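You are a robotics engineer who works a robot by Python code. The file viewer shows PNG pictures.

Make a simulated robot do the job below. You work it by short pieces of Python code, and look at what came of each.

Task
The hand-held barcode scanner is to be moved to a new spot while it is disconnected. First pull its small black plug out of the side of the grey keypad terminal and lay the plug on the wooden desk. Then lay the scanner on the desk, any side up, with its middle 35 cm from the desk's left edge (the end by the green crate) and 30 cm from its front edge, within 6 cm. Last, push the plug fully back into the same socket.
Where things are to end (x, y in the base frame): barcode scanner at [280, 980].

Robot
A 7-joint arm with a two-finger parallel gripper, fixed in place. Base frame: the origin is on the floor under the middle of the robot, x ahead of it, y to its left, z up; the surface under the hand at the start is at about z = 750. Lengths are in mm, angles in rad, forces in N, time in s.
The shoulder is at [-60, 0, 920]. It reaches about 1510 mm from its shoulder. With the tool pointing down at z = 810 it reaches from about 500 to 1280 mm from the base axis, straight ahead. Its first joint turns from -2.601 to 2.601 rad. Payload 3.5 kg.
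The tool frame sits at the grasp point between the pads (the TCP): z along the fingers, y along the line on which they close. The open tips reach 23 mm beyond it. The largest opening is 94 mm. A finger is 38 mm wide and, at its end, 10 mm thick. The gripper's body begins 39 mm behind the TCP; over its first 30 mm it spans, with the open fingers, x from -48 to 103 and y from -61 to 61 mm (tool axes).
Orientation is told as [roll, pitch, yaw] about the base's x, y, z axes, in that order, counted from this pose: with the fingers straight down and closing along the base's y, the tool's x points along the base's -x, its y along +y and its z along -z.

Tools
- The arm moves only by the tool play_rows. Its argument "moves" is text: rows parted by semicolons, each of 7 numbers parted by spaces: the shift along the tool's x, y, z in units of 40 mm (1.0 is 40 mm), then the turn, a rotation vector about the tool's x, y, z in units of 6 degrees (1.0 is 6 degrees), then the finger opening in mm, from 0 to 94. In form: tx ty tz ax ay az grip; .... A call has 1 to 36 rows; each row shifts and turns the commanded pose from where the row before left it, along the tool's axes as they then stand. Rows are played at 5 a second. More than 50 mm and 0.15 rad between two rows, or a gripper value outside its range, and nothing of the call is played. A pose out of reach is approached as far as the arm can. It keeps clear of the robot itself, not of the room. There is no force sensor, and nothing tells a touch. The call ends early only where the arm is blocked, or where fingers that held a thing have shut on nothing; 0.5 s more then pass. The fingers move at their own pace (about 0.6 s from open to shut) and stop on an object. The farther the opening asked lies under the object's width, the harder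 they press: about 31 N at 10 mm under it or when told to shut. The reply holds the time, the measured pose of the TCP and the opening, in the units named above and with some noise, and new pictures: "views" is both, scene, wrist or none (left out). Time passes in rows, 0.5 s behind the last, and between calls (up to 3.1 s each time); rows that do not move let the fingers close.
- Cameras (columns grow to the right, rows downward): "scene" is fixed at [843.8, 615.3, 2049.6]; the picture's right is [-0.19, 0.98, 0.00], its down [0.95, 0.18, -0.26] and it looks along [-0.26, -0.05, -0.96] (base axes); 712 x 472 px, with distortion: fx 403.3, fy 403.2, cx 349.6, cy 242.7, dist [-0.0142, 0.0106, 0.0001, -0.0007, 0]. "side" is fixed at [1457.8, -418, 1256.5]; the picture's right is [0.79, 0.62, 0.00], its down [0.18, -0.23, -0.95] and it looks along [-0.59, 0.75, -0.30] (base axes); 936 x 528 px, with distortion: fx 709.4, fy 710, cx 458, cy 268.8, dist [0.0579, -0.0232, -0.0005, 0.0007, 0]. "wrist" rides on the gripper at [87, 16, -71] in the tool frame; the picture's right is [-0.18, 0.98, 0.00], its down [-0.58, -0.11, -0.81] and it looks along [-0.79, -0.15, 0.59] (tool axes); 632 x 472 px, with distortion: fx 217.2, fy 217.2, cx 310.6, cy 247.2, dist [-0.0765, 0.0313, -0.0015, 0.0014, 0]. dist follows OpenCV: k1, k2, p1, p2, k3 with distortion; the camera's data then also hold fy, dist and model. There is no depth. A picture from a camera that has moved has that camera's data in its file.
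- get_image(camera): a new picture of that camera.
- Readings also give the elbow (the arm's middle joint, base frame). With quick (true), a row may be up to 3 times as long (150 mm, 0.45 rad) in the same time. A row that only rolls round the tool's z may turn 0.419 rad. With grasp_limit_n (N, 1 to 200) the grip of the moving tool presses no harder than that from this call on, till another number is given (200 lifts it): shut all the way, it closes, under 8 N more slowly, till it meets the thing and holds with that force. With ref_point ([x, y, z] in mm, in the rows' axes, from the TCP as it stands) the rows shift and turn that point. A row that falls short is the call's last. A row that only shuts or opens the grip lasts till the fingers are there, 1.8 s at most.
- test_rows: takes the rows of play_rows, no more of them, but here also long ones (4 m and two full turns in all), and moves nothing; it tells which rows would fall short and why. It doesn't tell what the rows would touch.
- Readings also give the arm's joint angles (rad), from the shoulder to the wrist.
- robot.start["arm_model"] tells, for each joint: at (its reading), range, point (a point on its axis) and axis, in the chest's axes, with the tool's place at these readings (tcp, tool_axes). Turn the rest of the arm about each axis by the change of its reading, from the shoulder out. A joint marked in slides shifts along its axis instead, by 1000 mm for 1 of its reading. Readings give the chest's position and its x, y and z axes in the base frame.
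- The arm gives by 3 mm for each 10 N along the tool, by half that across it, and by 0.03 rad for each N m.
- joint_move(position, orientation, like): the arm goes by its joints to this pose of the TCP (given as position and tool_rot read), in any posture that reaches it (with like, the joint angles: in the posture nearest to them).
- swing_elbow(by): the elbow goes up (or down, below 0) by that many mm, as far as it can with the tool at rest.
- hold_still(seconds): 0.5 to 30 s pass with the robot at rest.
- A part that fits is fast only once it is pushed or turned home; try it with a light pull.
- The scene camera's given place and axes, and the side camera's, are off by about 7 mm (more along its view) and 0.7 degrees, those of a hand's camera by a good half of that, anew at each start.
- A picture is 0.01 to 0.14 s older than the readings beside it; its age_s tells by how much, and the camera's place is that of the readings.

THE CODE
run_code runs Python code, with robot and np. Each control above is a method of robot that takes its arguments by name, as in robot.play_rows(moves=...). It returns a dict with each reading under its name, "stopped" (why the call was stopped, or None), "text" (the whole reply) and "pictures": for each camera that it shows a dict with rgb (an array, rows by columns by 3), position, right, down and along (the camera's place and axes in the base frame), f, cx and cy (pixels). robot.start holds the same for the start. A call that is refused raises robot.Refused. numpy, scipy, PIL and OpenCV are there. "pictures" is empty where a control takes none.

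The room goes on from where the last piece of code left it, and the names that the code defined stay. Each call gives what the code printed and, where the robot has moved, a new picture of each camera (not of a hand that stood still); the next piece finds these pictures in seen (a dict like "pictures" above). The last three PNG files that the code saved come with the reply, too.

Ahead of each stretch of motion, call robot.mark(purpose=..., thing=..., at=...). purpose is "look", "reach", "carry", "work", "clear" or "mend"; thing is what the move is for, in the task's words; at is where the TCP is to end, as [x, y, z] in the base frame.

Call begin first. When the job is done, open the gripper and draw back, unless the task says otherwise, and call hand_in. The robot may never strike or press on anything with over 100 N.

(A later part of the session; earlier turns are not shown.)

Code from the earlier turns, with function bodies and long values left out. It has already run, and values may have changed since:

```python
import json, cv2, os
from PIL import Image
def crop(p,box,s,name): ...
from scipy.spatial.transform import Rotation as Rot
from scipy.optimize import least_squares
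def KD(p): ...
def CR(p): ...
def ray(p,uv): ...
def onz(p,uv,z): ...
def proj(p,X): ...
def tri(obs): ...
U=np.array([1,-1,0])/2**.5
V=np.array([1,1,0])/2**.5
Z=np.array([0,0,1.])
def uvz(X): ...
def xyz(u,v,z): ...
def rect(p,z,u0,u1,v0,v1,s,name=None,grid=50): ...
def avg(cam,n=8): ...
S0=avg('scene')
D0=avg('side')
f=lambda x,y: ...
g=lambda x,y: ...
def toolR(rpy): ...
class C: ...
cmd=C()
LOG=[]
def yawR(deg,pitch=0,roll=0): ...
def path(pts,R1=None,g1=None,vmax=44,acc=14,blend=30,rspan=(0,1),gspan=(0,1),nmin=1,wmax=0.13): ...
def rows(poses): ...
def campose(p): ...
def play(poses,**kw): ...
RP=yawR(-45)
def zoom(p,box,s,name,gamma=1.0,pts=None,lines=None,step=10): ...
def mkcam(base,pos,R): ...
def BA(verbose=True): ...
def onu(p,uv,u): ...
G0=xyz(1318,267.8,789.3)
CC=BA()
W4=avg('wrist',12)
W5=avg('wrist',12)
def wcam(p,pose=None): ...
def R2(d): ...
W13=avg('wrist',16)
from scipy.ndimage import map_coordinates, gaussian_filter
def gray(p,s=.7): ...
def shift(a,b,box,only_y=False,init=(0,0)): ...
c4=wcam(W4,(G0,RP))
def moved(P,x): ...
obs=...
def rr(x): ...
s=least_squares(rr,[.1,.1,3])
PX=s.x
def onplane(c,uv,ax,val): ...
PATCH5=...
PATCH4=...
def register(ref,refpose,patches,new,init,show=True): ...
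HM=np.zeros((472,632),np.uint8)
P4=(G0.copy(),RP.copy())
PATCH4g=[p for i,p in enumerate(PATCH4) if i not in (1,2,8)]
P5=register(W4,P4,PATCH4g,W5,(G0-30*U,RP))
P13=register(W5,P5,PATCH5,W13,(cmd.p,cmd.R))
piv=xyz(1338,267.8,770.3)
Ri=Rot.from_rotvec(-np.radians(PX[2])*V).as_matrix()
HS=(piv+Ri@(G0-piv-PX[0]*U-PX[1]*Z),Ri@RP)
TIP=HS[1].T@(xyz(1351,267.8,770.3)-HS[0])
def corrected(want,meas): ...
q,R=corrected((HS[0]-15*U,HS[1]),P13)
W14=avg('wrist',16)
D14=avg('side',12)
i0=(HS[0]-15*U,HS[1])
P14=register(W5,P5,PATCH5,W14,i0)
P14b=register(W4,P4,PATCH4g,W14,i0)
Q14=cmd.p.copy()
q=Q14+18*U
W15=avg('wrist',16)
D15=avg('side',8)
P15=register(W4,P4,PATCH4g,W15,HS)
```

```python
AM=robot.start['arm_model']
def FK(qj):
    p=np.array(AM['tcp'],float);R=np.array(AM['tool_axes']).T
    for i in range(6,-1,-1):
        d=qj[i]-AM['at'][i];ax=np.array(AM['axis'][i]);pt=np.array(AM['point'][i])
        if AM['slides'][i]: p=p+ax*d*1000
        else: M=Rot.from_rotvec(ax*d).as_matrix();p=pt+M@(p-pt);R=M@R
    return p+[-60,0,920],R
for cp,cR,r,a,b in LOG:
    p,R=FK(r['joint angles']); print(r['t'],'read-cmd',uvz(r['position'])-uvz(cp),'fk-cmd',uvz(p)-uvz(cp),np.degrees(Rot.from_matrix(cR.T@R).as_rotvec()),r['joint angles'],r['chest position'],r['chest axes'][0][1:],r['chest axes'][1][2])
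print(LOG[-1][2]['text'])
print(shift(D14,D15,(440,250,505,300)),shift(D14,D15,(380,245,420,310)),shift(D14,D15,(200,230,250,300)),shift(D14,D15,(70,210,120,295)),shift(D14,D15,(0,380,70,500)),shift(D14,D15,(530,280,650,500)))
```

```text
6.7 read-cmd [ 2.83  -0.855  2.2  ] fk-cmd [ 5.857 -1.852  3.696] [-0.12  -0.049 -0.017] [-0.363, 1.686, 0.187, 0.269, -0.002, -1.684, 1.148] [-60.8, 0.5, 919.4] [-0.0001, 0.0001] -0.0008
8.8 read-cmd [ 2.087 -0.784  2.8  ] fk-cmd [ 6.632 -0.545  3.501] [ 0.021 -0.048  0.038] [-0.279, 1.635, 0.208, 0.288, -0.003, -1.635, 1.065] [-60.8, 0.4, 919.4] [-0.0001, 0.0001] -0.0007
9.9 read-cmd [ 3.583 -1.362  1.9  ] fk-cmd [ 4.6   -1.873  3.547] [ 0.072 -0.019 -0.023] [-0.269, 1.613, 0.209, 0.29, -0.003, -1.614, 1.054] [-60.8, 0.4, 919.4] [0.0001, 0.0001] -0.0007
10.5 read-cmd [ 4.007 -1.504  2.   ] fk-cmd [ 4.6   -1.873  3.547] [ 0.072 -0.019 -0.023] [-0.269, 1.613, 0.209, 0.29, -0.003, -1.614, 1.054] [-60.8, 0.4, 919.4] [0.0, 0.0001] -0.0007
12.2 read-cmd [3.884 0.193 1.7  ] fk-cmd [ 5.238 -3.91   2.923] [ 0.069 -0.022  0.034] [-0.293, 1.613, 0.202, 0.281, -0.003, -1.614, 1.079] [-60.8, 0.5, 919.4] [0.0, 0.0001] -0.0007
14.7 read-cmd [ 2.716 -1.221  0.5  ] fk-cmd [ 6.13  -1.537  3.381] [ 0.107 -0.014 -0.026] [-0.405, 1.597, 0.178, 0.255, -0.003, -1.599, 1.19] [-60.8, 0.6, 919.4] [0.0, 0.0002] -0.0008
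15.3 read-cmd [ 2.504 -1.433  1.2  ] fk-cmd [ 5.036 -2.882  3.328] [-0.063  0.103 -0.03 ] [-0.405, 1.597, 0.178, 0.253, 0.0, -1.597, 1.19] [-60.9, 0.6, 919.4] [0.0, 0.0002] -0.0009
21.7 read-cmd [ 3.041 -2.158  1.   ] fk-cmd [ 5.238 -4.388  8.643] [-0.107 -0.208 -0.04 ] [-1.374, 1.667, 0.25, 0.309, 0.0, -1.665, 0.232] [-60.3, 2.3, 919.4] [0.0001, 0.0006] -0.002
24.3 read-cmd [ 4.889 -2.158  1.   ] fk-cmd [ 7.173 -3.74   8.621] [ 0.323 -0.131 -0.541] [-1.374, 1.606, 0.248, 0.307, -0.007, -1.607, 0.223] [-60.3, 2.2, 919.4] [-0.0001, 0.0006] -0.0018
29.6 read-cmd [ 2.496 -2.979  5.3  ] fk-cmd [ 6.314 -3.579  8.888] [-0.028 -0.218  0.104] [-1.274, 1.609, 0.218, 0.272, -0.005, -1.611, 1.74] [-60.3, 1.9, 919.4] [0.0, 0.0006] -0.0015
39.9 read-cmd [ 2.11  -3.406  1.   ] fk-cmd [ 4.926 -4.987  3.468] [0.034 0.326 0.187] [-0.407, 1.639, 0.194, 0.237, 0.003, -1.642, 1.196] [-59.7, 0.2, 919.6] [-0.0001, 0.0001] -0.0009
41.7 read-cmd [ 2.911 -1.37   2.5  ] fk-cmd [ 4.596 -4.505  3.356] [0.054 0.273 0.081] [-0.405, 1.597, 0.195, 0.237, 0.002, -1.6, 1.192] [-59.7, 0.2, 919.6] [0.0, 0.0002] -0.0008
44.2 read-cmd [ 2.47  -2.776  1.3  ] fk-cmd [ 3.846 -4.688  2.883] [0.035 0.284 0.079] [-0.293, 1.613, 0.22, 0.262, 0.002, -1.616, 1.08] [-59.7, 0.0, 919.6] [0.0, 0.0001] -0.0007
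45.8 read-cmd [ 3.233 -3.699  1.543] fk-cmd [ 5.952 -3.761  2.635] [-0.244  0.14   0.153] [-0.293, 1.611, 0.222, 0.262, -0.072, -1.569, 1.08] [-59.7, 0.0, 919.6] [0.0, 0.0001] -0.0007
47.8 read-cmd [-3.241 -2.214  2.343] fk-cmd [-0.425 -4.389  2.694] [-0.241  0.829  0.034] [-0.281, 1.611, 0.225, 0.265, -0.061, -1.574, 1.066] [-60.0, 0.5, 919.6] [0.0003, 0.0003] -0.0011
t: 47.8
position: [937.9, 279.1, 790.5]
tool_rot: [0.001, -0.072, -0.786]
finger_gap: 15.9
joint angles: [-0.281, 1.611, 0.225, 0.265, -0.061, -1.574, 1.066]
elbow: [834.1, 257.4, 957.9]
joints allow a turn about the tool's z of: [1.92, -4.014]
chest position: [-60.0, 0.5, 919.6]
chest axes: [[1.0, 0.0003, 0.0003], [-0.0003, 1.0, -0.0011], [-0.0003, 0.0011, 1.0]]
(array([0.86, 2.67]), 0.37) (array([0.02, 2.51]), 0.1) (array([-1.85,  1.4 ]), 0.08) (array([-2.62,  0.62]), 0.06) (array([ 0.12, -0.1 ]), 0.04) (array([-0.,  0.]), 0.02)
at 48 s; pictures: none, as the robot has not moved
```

```python
def nudge(du,dpitch=0,dv=0,dz=0,dyaw=0):
    pv=cmd.p+cmd.R@(TIP+[4,0,0]); M=Rot.from_rotvec(np.radians(dpitch)*V+np.radians(dyaw)*Z).as_matrix()
    return pv+M@(cmd.p-pv)+du*U+dv*V+dz*Z, M@cmd.R
q,R=nudge(4,-.6,dz=.2)
robot.mark(purpose='work',thing='small black plug',at=q.round(1).tolist())
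r=play(path([q],R,0,vmax=1.4,acc=2)); print(r['text'])
W16=avg('wrist',16);D16=avg('side',8)
P16=register(W4,P4,PATCH4g,W16,HS);print('tip',uvz(P16[0]+P16[1]@TIP))
print('slip',shift(W14,W16,(316,196,321,207),True),shift(W14,W16,(297,200,306,211)))
Image.fromarray(np.hstack([zoom(w,(280,160,350,290),7,None,.5) for w in (W4,W15,W16)])).save('a.png')
```

```text
stopped: None t 48.6 gap 15.9 rot [-0.003, -0.076, -0.783]
 cmd [1323.55  269.5   788.03] read [1319.603  266.579  789.8  ] cam [1318.74   268.165  790.723] cam rot err(deg, tool) [-0.078  0.977 -0.145]
t: 48.6
position: [939.6, 276.4, 789.8]
tool_rot: [-0.003, -0.076, -0.783]
finger_gap: 15.9
joint angles: [-0.279, 1.611, 0.225, 0.267, -0.068, -1.574, 1.063]
elbow: [833.7, 258.7, 959.1]
joints allow a turn about the tool's z of: [1.92, -4.014]
chest position: [-59.9, 0.5, 919.6]
chest axes: [[1.0, 0.0001, 0.0004], [-0.0001, 1.0, -0.0012], [-0.0004, 0.0012, 1.0]]
[1316.514  267.704  788.013] [-0.063 -4.149 -0.057] [0.15, 0.05, 0.04, 0.15, 0.25, 0.07, 0.04, 0.3, 0.09]
tip [1351.409  267.759  770.337]
slip (array([0.01, 0.15]), 0.06) (array([0.02, 0.03]), 0.01)
at 49 s; pictures: scene, wrist, side, a.png
```

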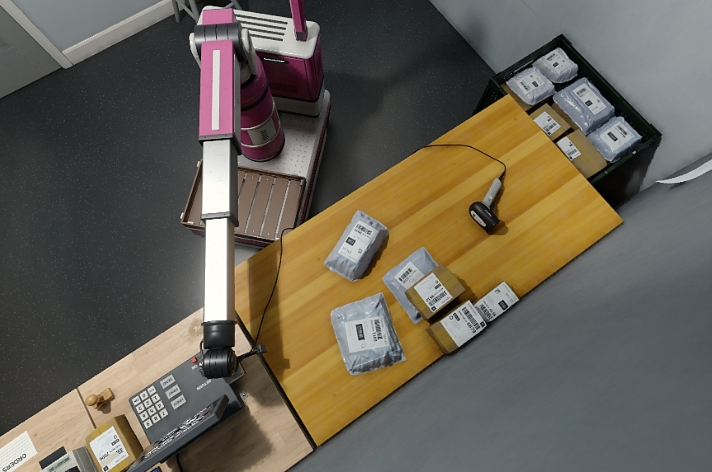

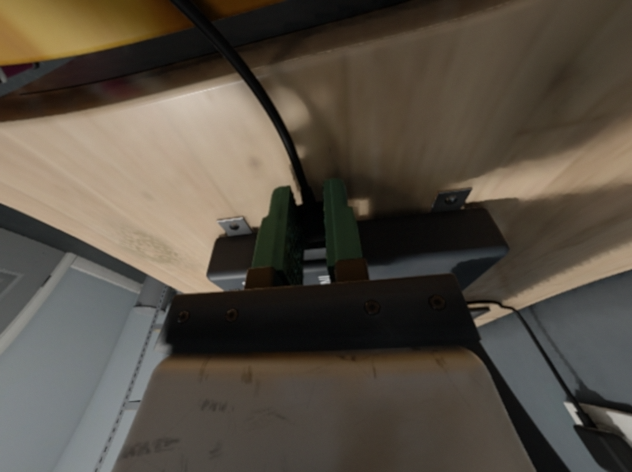

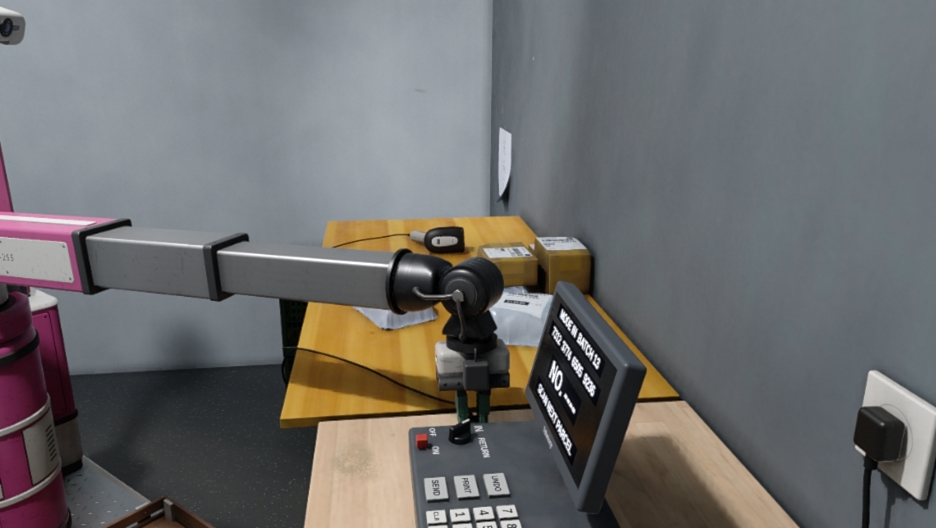

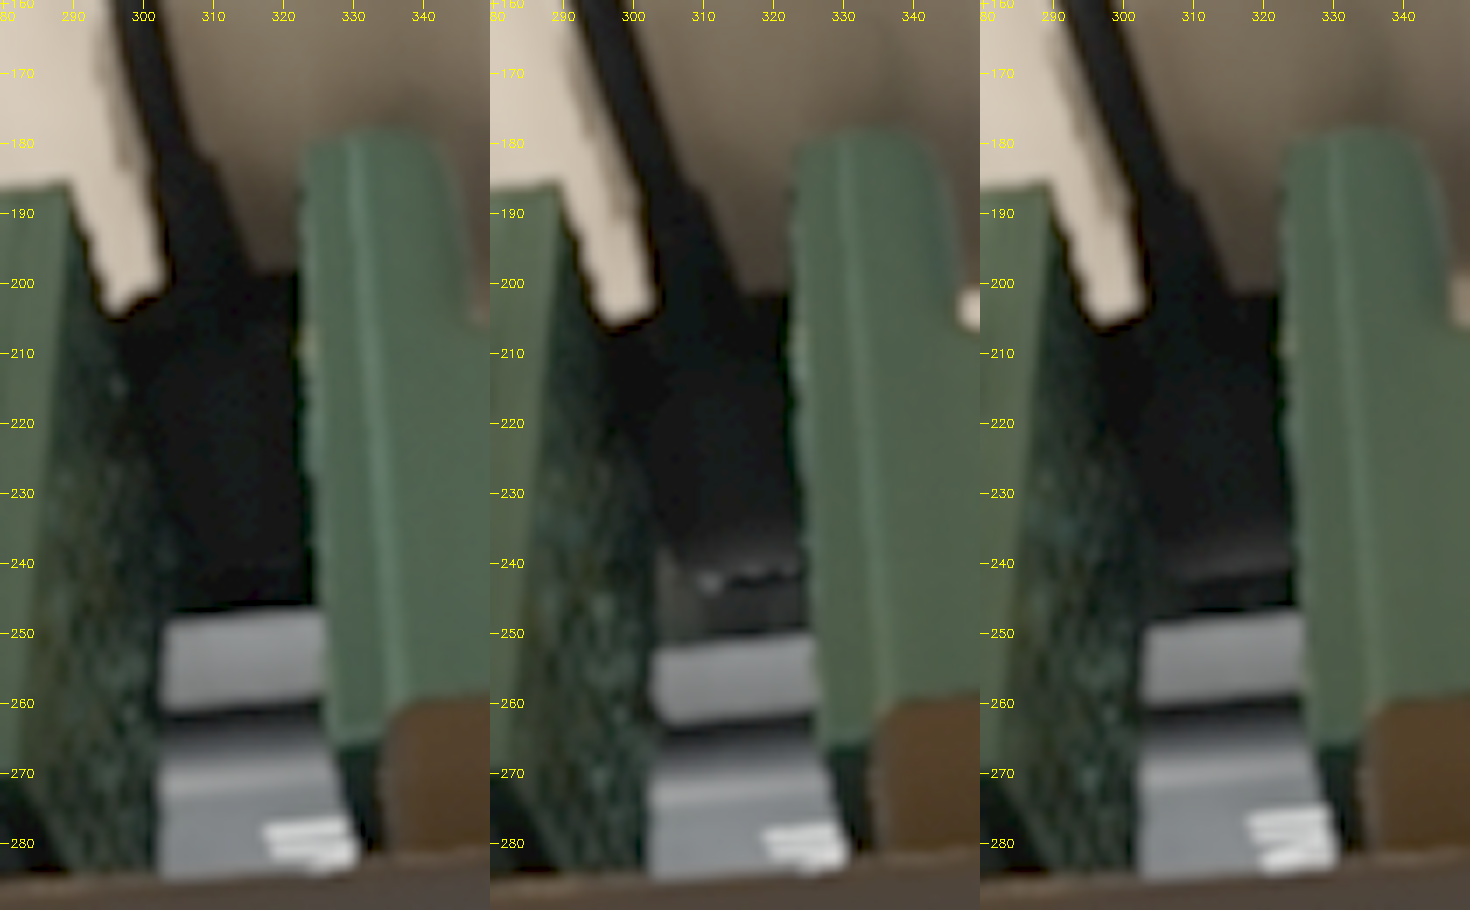

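```python
q,R=nudge(1.5)
robot.mark(purpose='work',thing='small black plug',at=q.round(1).tolist())
r=play(path([q],R,0,vmax=.8,acc=2)); print(r['text'])
W17=avg('wrist',16);D17=avg('side',8)
P17=register(W4,P4,PATCH4g,W17,HS);print('tip',uvz(P17[0]+P17[1]@TIP))
print('slip',shift(W14,W17,(316,196,321,207),True),shift(W14,W17,(297,200,306,211)),'collar',shift(W16,W17,(306,243,322,256),True))
Image.fromarray(np.hstack([zoom(w,(280,160,350,290),7,None,.5) for w in (W4,W16,W17)])).save('a.png')
```

```text
stopped: None t 49.2 gap 15.9 rot [-0.001, -0.075, -0.783]
 cmd [1325.05  269.5   788.03] read [1319.673  266.65   789.9  ] cam [1319.759  267.677  789.526] cam rot err(deg, tool) [-0.036  1.229  0.003]
t: 49.2
position: [939.7, 276.4, 789.9]
tool_rot: [-0.001, -0.075, -0.783]
finger_gap: 15.9
joint angles: [-0.279, 1.611, 0.225, 0.267, -0.065, -1.576, 1.061]
elbow: [833.7, 258.7, 959.1]
joints allow a turn about the tool's z of: [1.92, -4.014]
chest position: [-60.0, 0.6, 919.6]
chest axes: [[1.0, 0.0001, 0.0004], [-0.0001, 1.0, -0.0012], [-0.0004, 0.0012, 1.0]]
[1316.587  267.74   788.059] [-0.04  -4.015 -0.07 ] [0.15, 0.05, 0.04, 0.14, 0.24, 0.07, 0.04, 0.29, 0.07]
tip [1351.44   267.795  770.301]
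slip (array([0.01, 0.14]), 0.05) (array([0.02, 0.03]), 0.01) collar (array([ 0.01, -0.08]), 0.02)
at 49 s; pictures: scene, wrist, side, a.png
```

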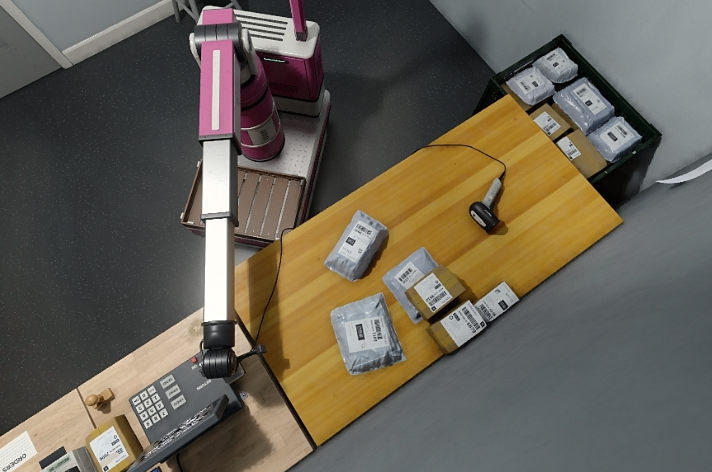

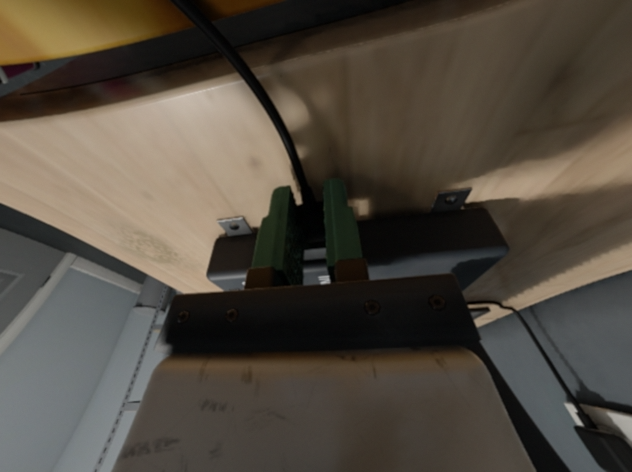

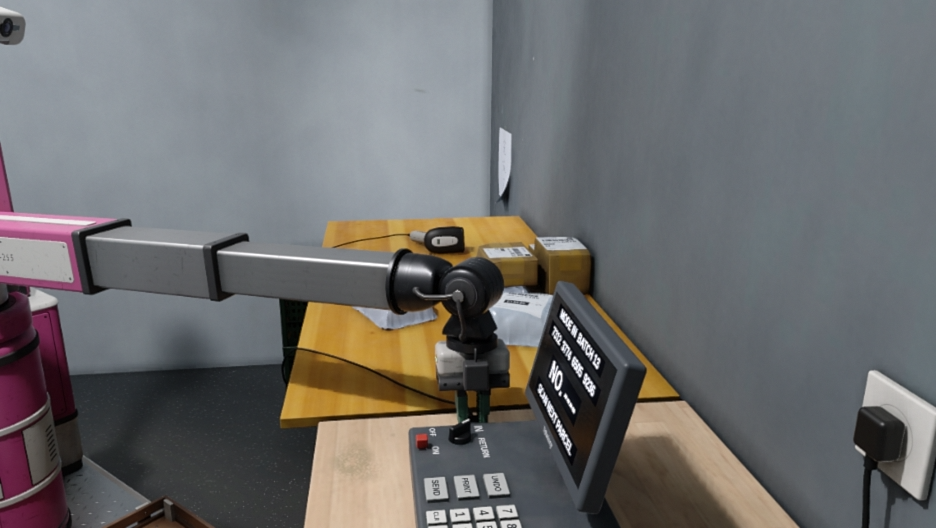

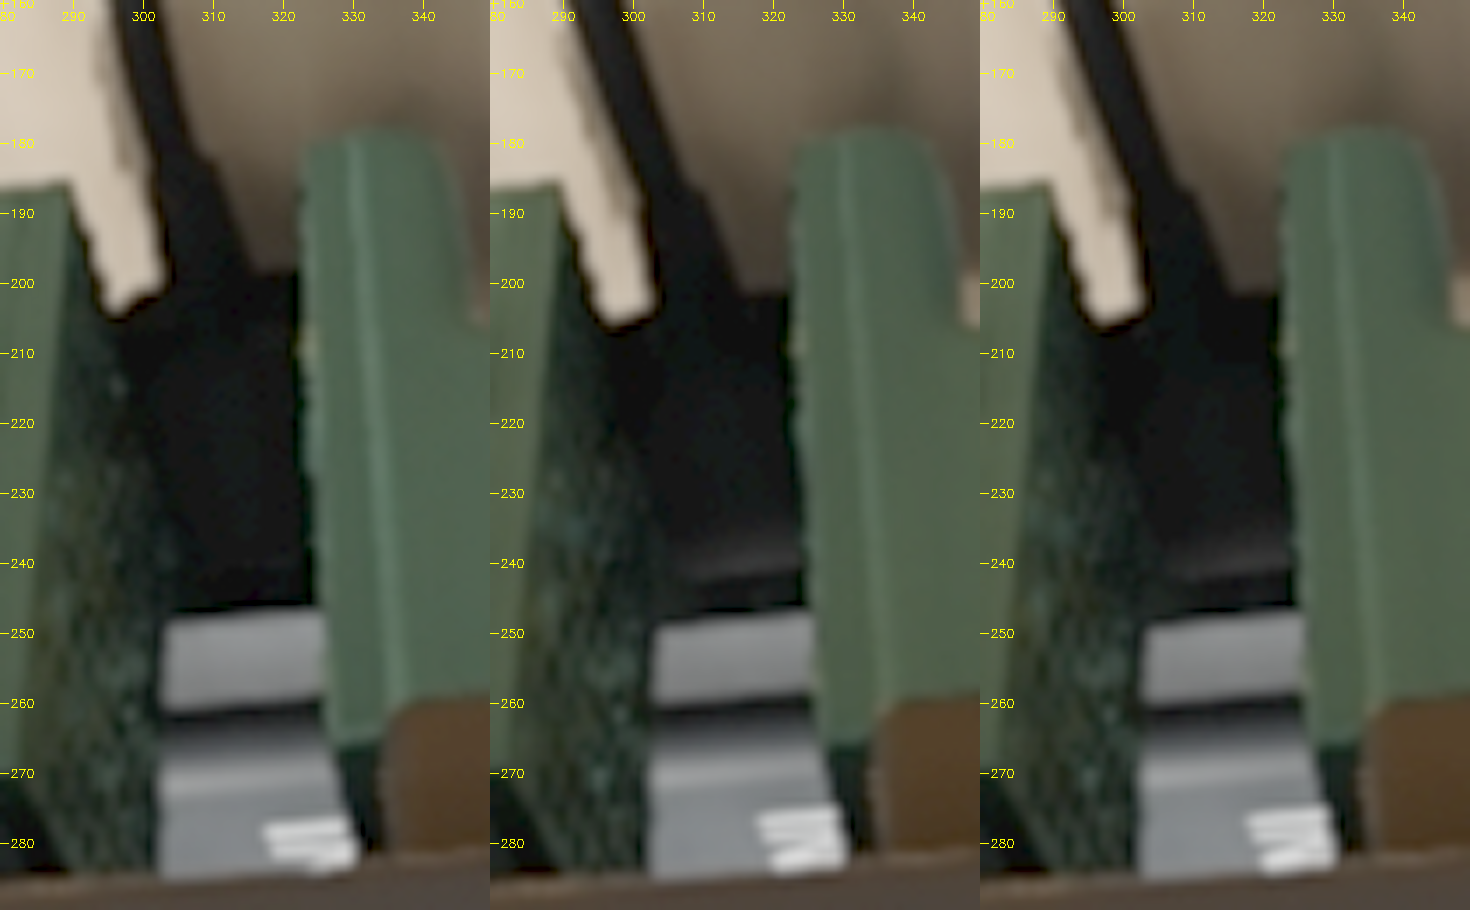

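```python
q,R=nudge(-10.3,.6,dv=-.6,dz=-.1)
robot.mark(purpose='work',thing='small black plug',at=q.round(1).tolist())
r=play(path([q],R,0,vmax=3,acc=1.8)); print(r['text'])
W18=avg('wrist',16);D18=avg('side',8)
P18=register(W4,P4,PATCH4g,W18,HS);print('tip',uvz(P18[0]+P18[1]@TIP))
print('slip',shift(W14,W18,(316,196,321,207),True),shift(W14,W18,(297,200,306,211)),'collar',shift(W17,W18,(306,243,322,256),True))
Image.fromarray(np.hstack([zoom(w,(280,160,350,290),7,None,.5) for w in (W4,W17,W18)])).save('a.png')
```

```text
stopped: None t 50.4 gap 15.9 rot [0.002, -0.086, -0.782]
 cmd [1314.933  268.9    788.257] read [1319.391  266.509  789.5  ] cam [1318.455  267.619  791.003] cam rot err(deg, tool) [-0.255 -0.137 -0.105]
t: 50.4
position: [939.4, 276.5, 789.5]
tool_rot: [0.002, -0.086, -0.782]
finger_gap: 15.9
joint angles: [-0.283, 1.611, 0.225, 0.265, -0.075, -1.567, 1.063]
elbow: [831.8, 256.8, 958.7]
joints allow a turn about the tool's z of: [1.92, -4.014]
chest position: [-59.4, -0.1, 919.6]
chest axes: [[1.0, -0.0004, 0.0], [0.0004, 1.0, -0.0007], [0.0, 0.0007, 1.0]]
[1316.381  267.597  787.734] [-0.23  -4.69  -0.148] [0.16, 0.05, 0.04, 0.15, 0.29, 0.07, 0.04, 0.38, 0.12]
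tip [1351.441  267.761  770.389]
slip (array([0.01, 0.16]), 0.06) (array([0.09, 0.01]), 0.01) collar (array([0.01, 0.2 ]), 0.04)
at 50 s; pictures: scene, wrist, side, a.png
```

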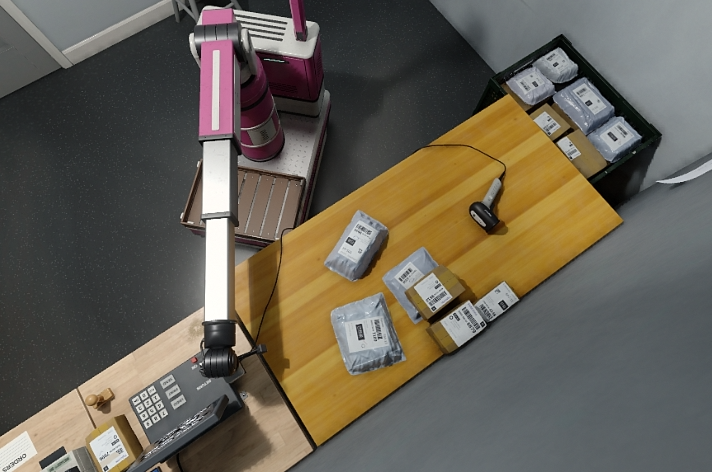

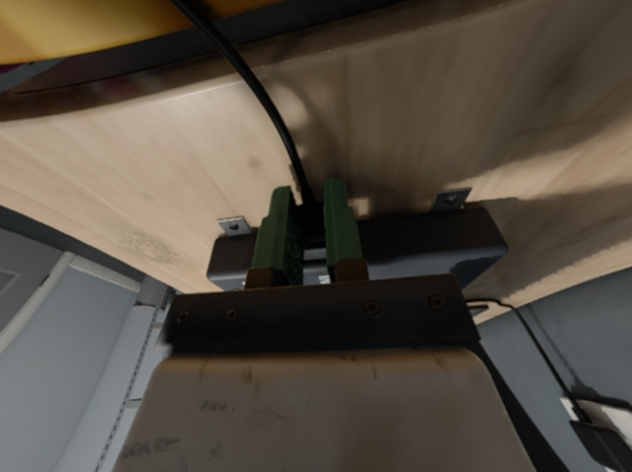

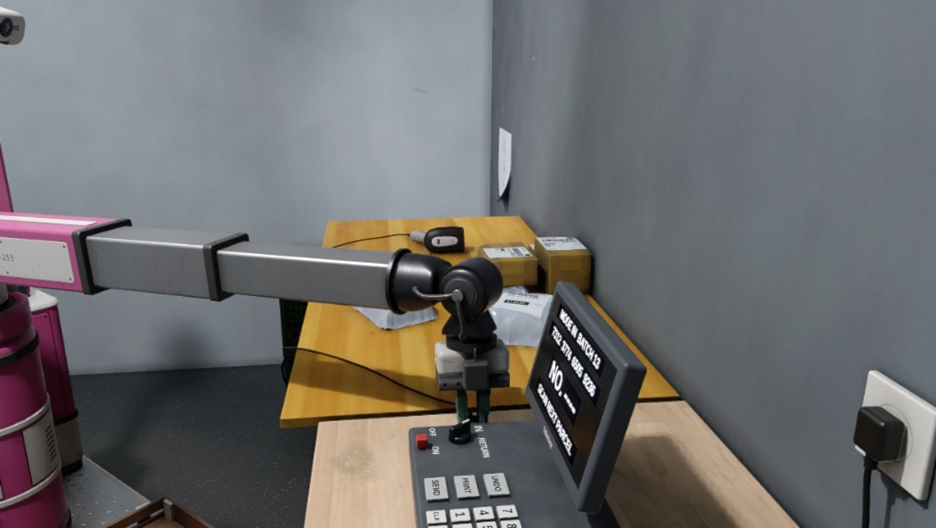

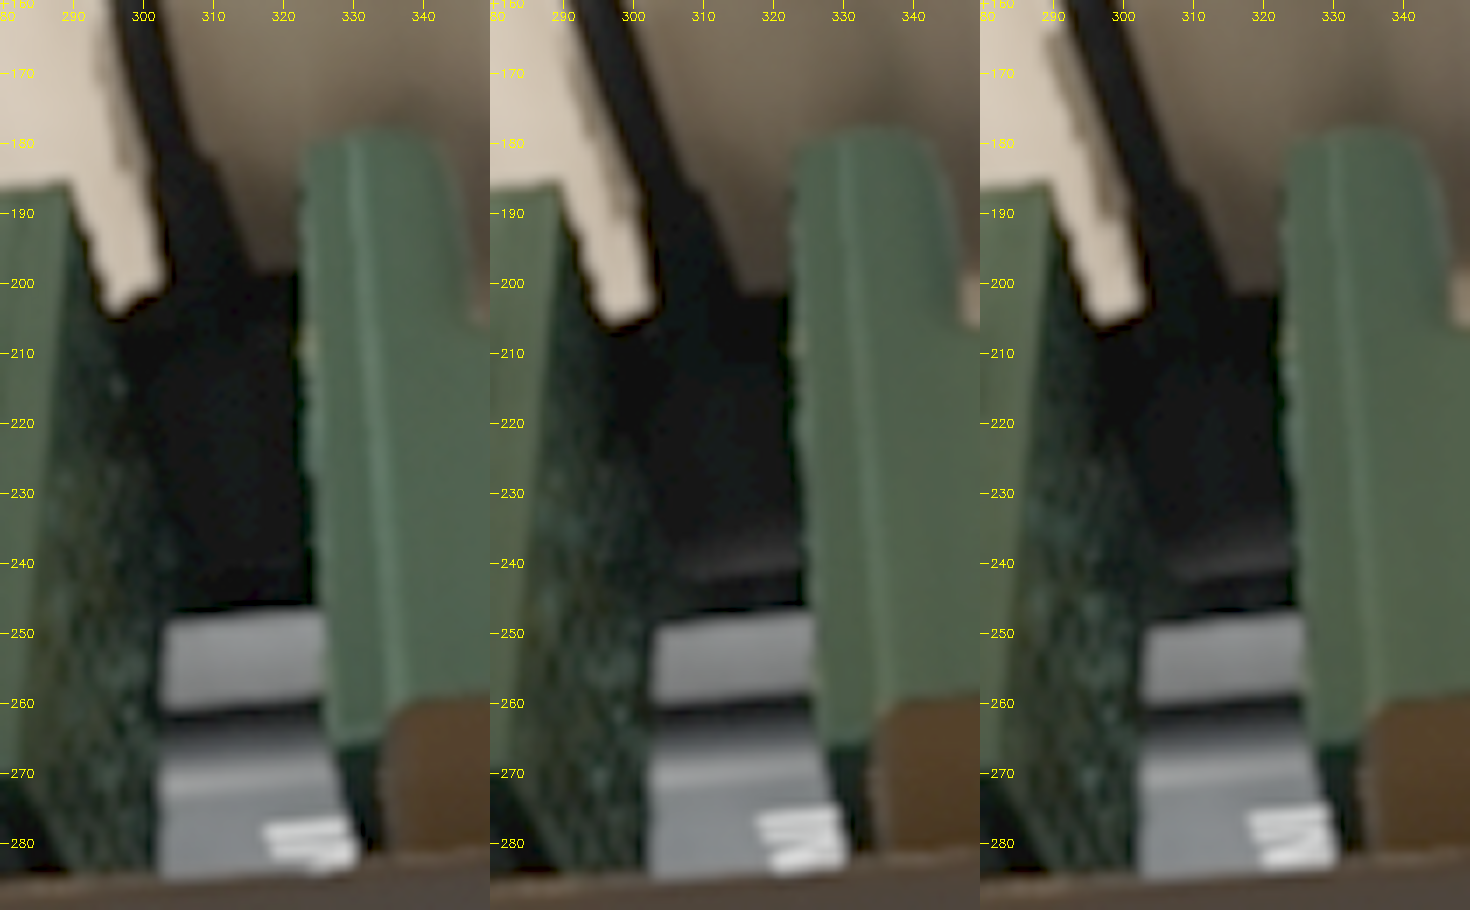

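```python
end=xyz(1230,268,930)
robot.mark(purpose='clear',thing='small black plug',at=end.round(1).tolist())
h=uvz(cmd.p); g0=cmd.g; cmd.g=44
ps=[(cmd.p,cmd.R,44)]+path([xyz(h[0]-4,h[1],850),end],RP,70,vmax=30,acc=8,blend=35,rspan=(.3,1),gspan=(.4,1)); cmd.g=g0
r=play(ps)
S19=dict(CC['S'],rgb=avg('scene',12)['rgb']);D19=dict(CC['D'],rgb=avg('side',12)['rgb'])
S0c=dict(CC['S'],rgb=S0['rgb'])
Image.fromarray(np.vstack([rect(s_,748,-50,1650,-60,620,.85,None,100) for s_ in (S0c,S19)])).save('a.png')
Image.fromarray(np.vstack([np.hstack([zoom(w,(180,335,260,405),8,None,.8) for w in (S0,S19)]),np.hstack([zoom(w,(410,395,490,455),8,None,.8) for w in (D0,D19)])])).save('b.png')
rect(S19,780,200,480,190,430,3.5,'c.png',20)
print('plug vs start',shift(D0,D19,(472,412,481,421)),shift(S0,S19,(226,362,237,373)))
print('target in map',uvz([280,980,750]))
```

```text
stopped: None t 54.2 gap 68.8 rot [0.003, -0.003, -0.79]
 cmd [1230.  268.  930.] read [1233.477  265.165  932.3  ] cam [1232.107  265.593  932.549] cam rot err(deg, tool) [-0.268 -0.082  0.296]
plug vs start (array([-0.09,  0.15]), 0.15) (array([-0.04,  0.1 ]), 0.15)
target in map [355.675 297.692 750.   ]
at 54 s; pictures: scene, wrist, side, a.png, b.png, c.png
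```

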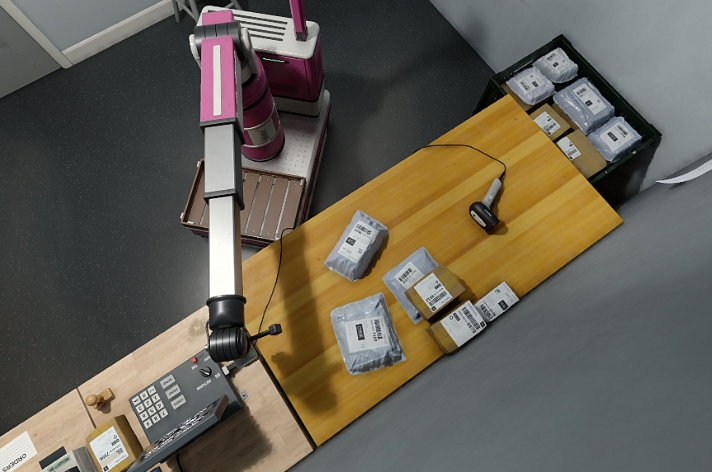

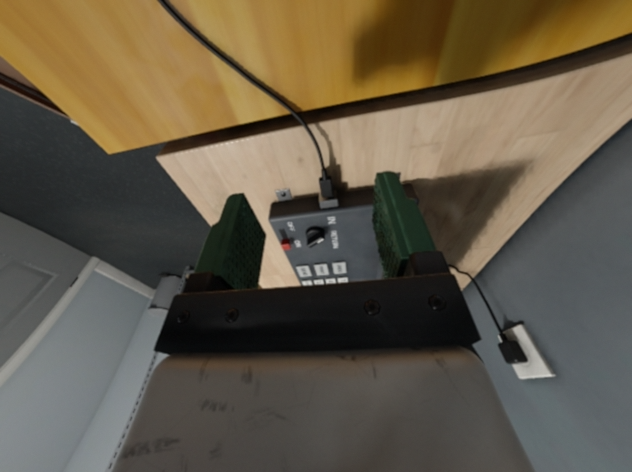

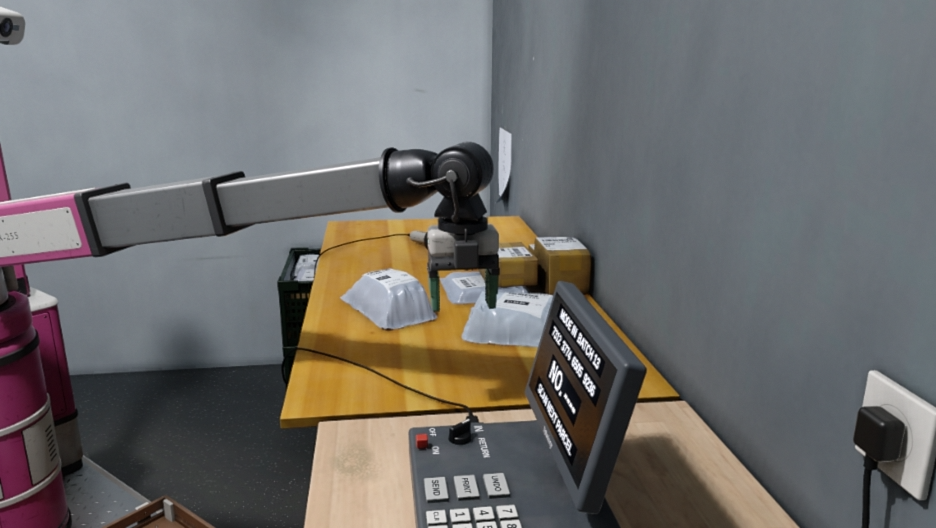

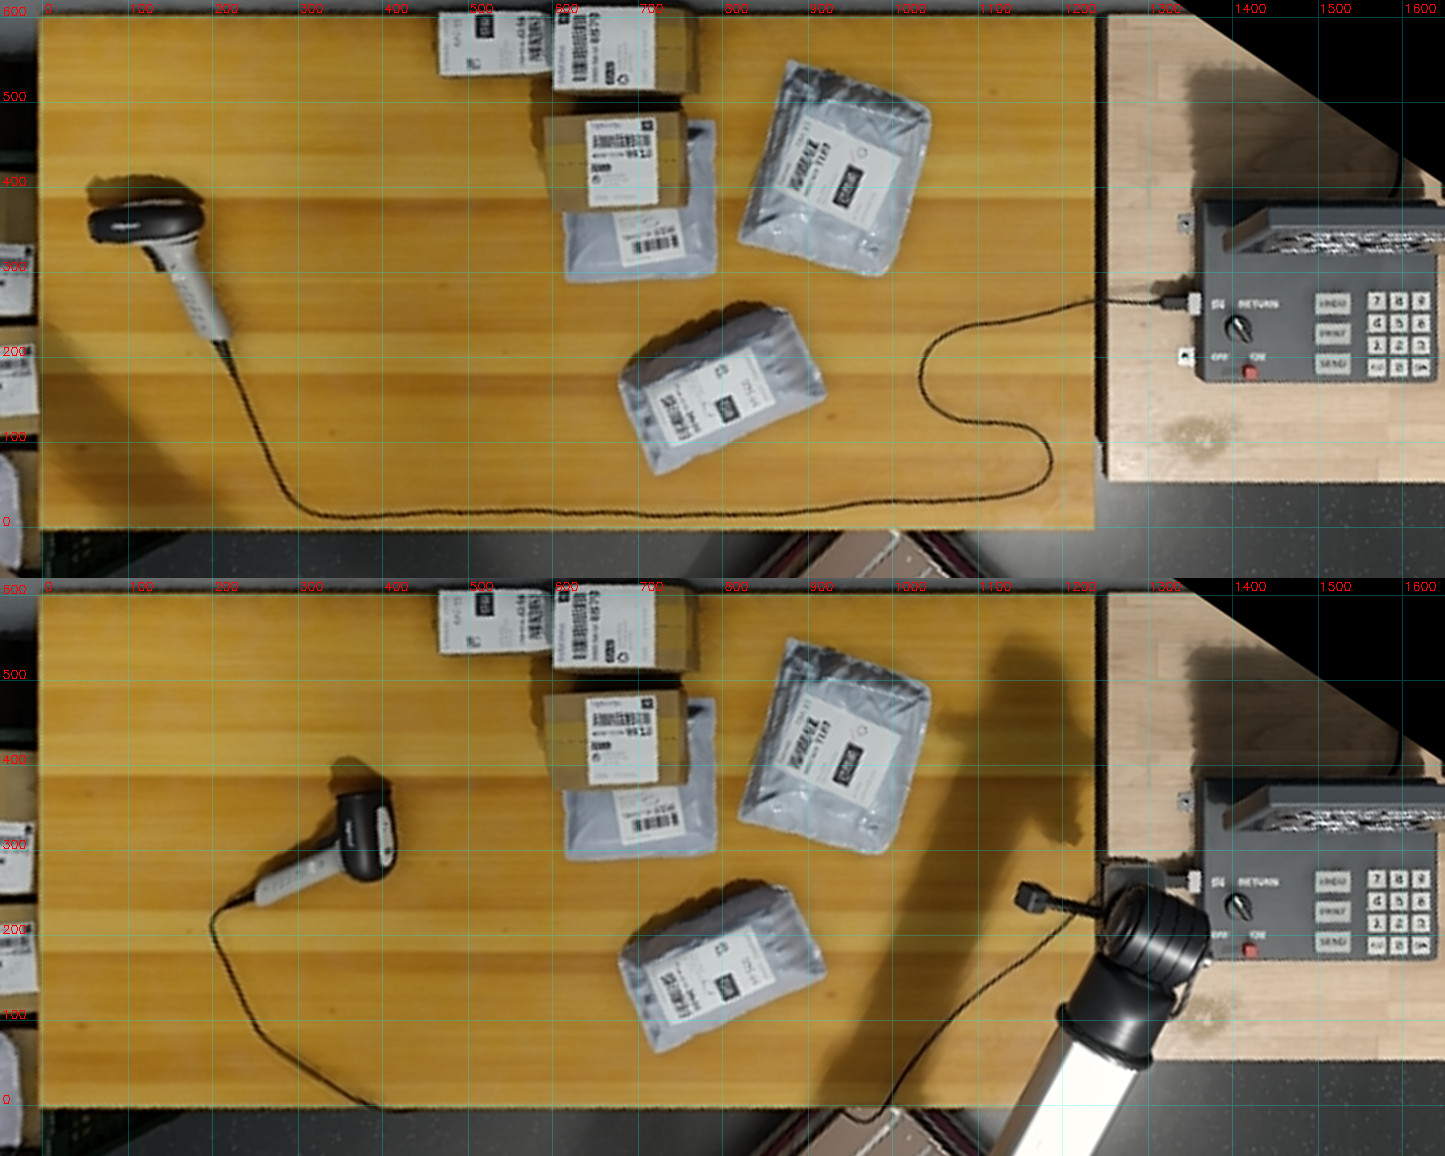

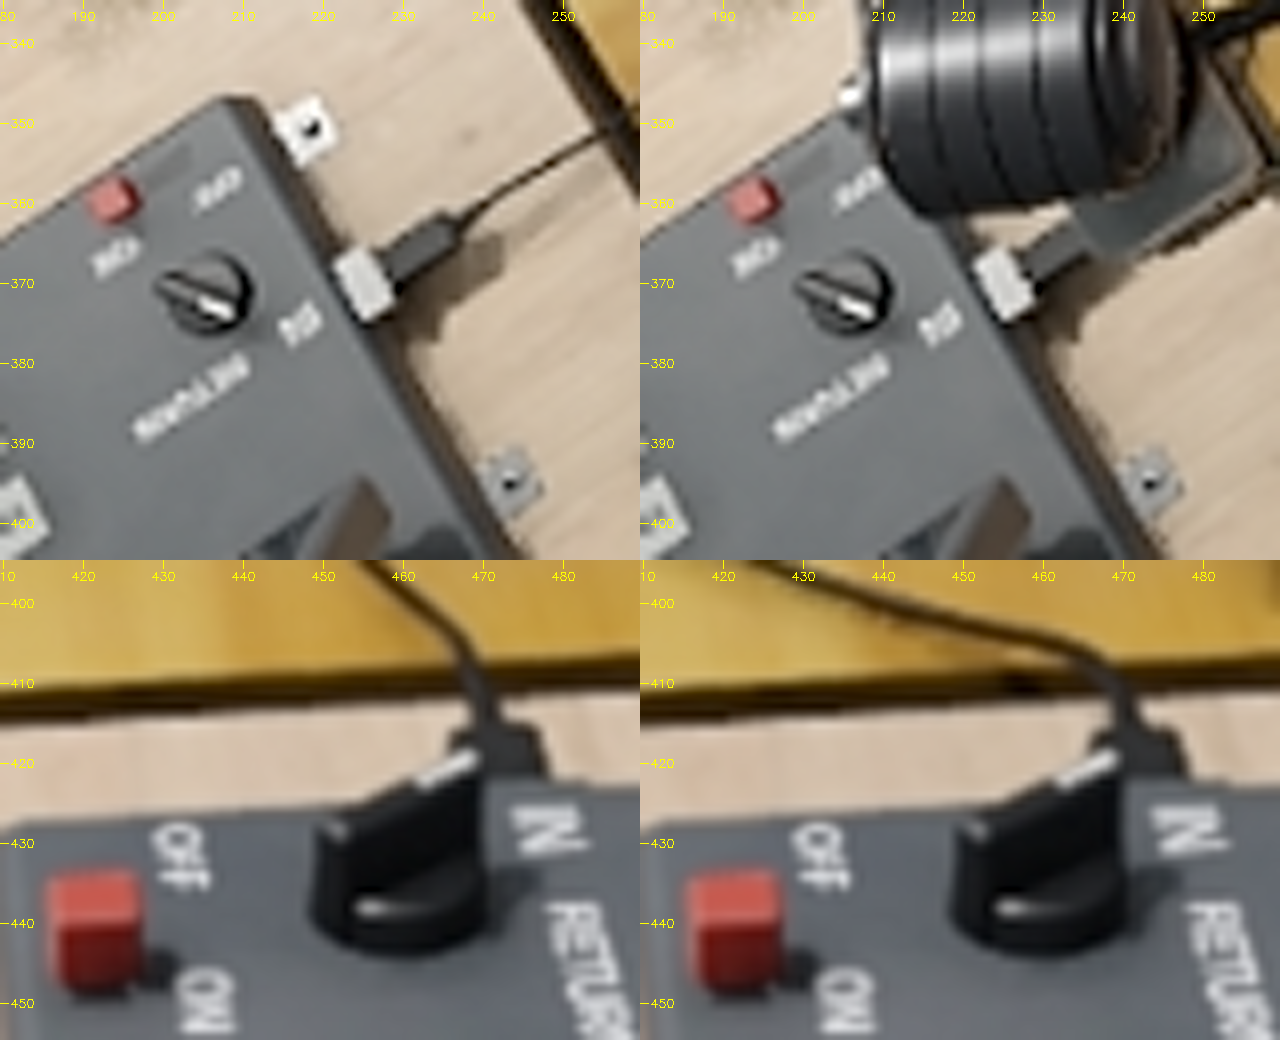

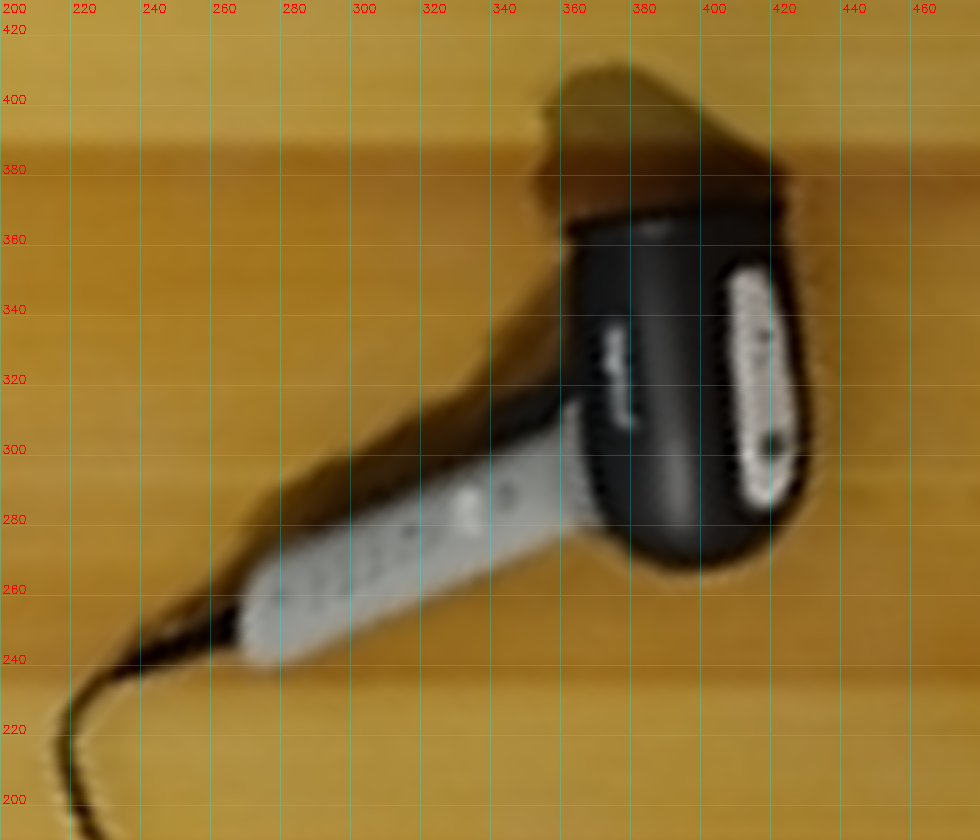

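Request:
hand_in()

```text
Handed in.
```

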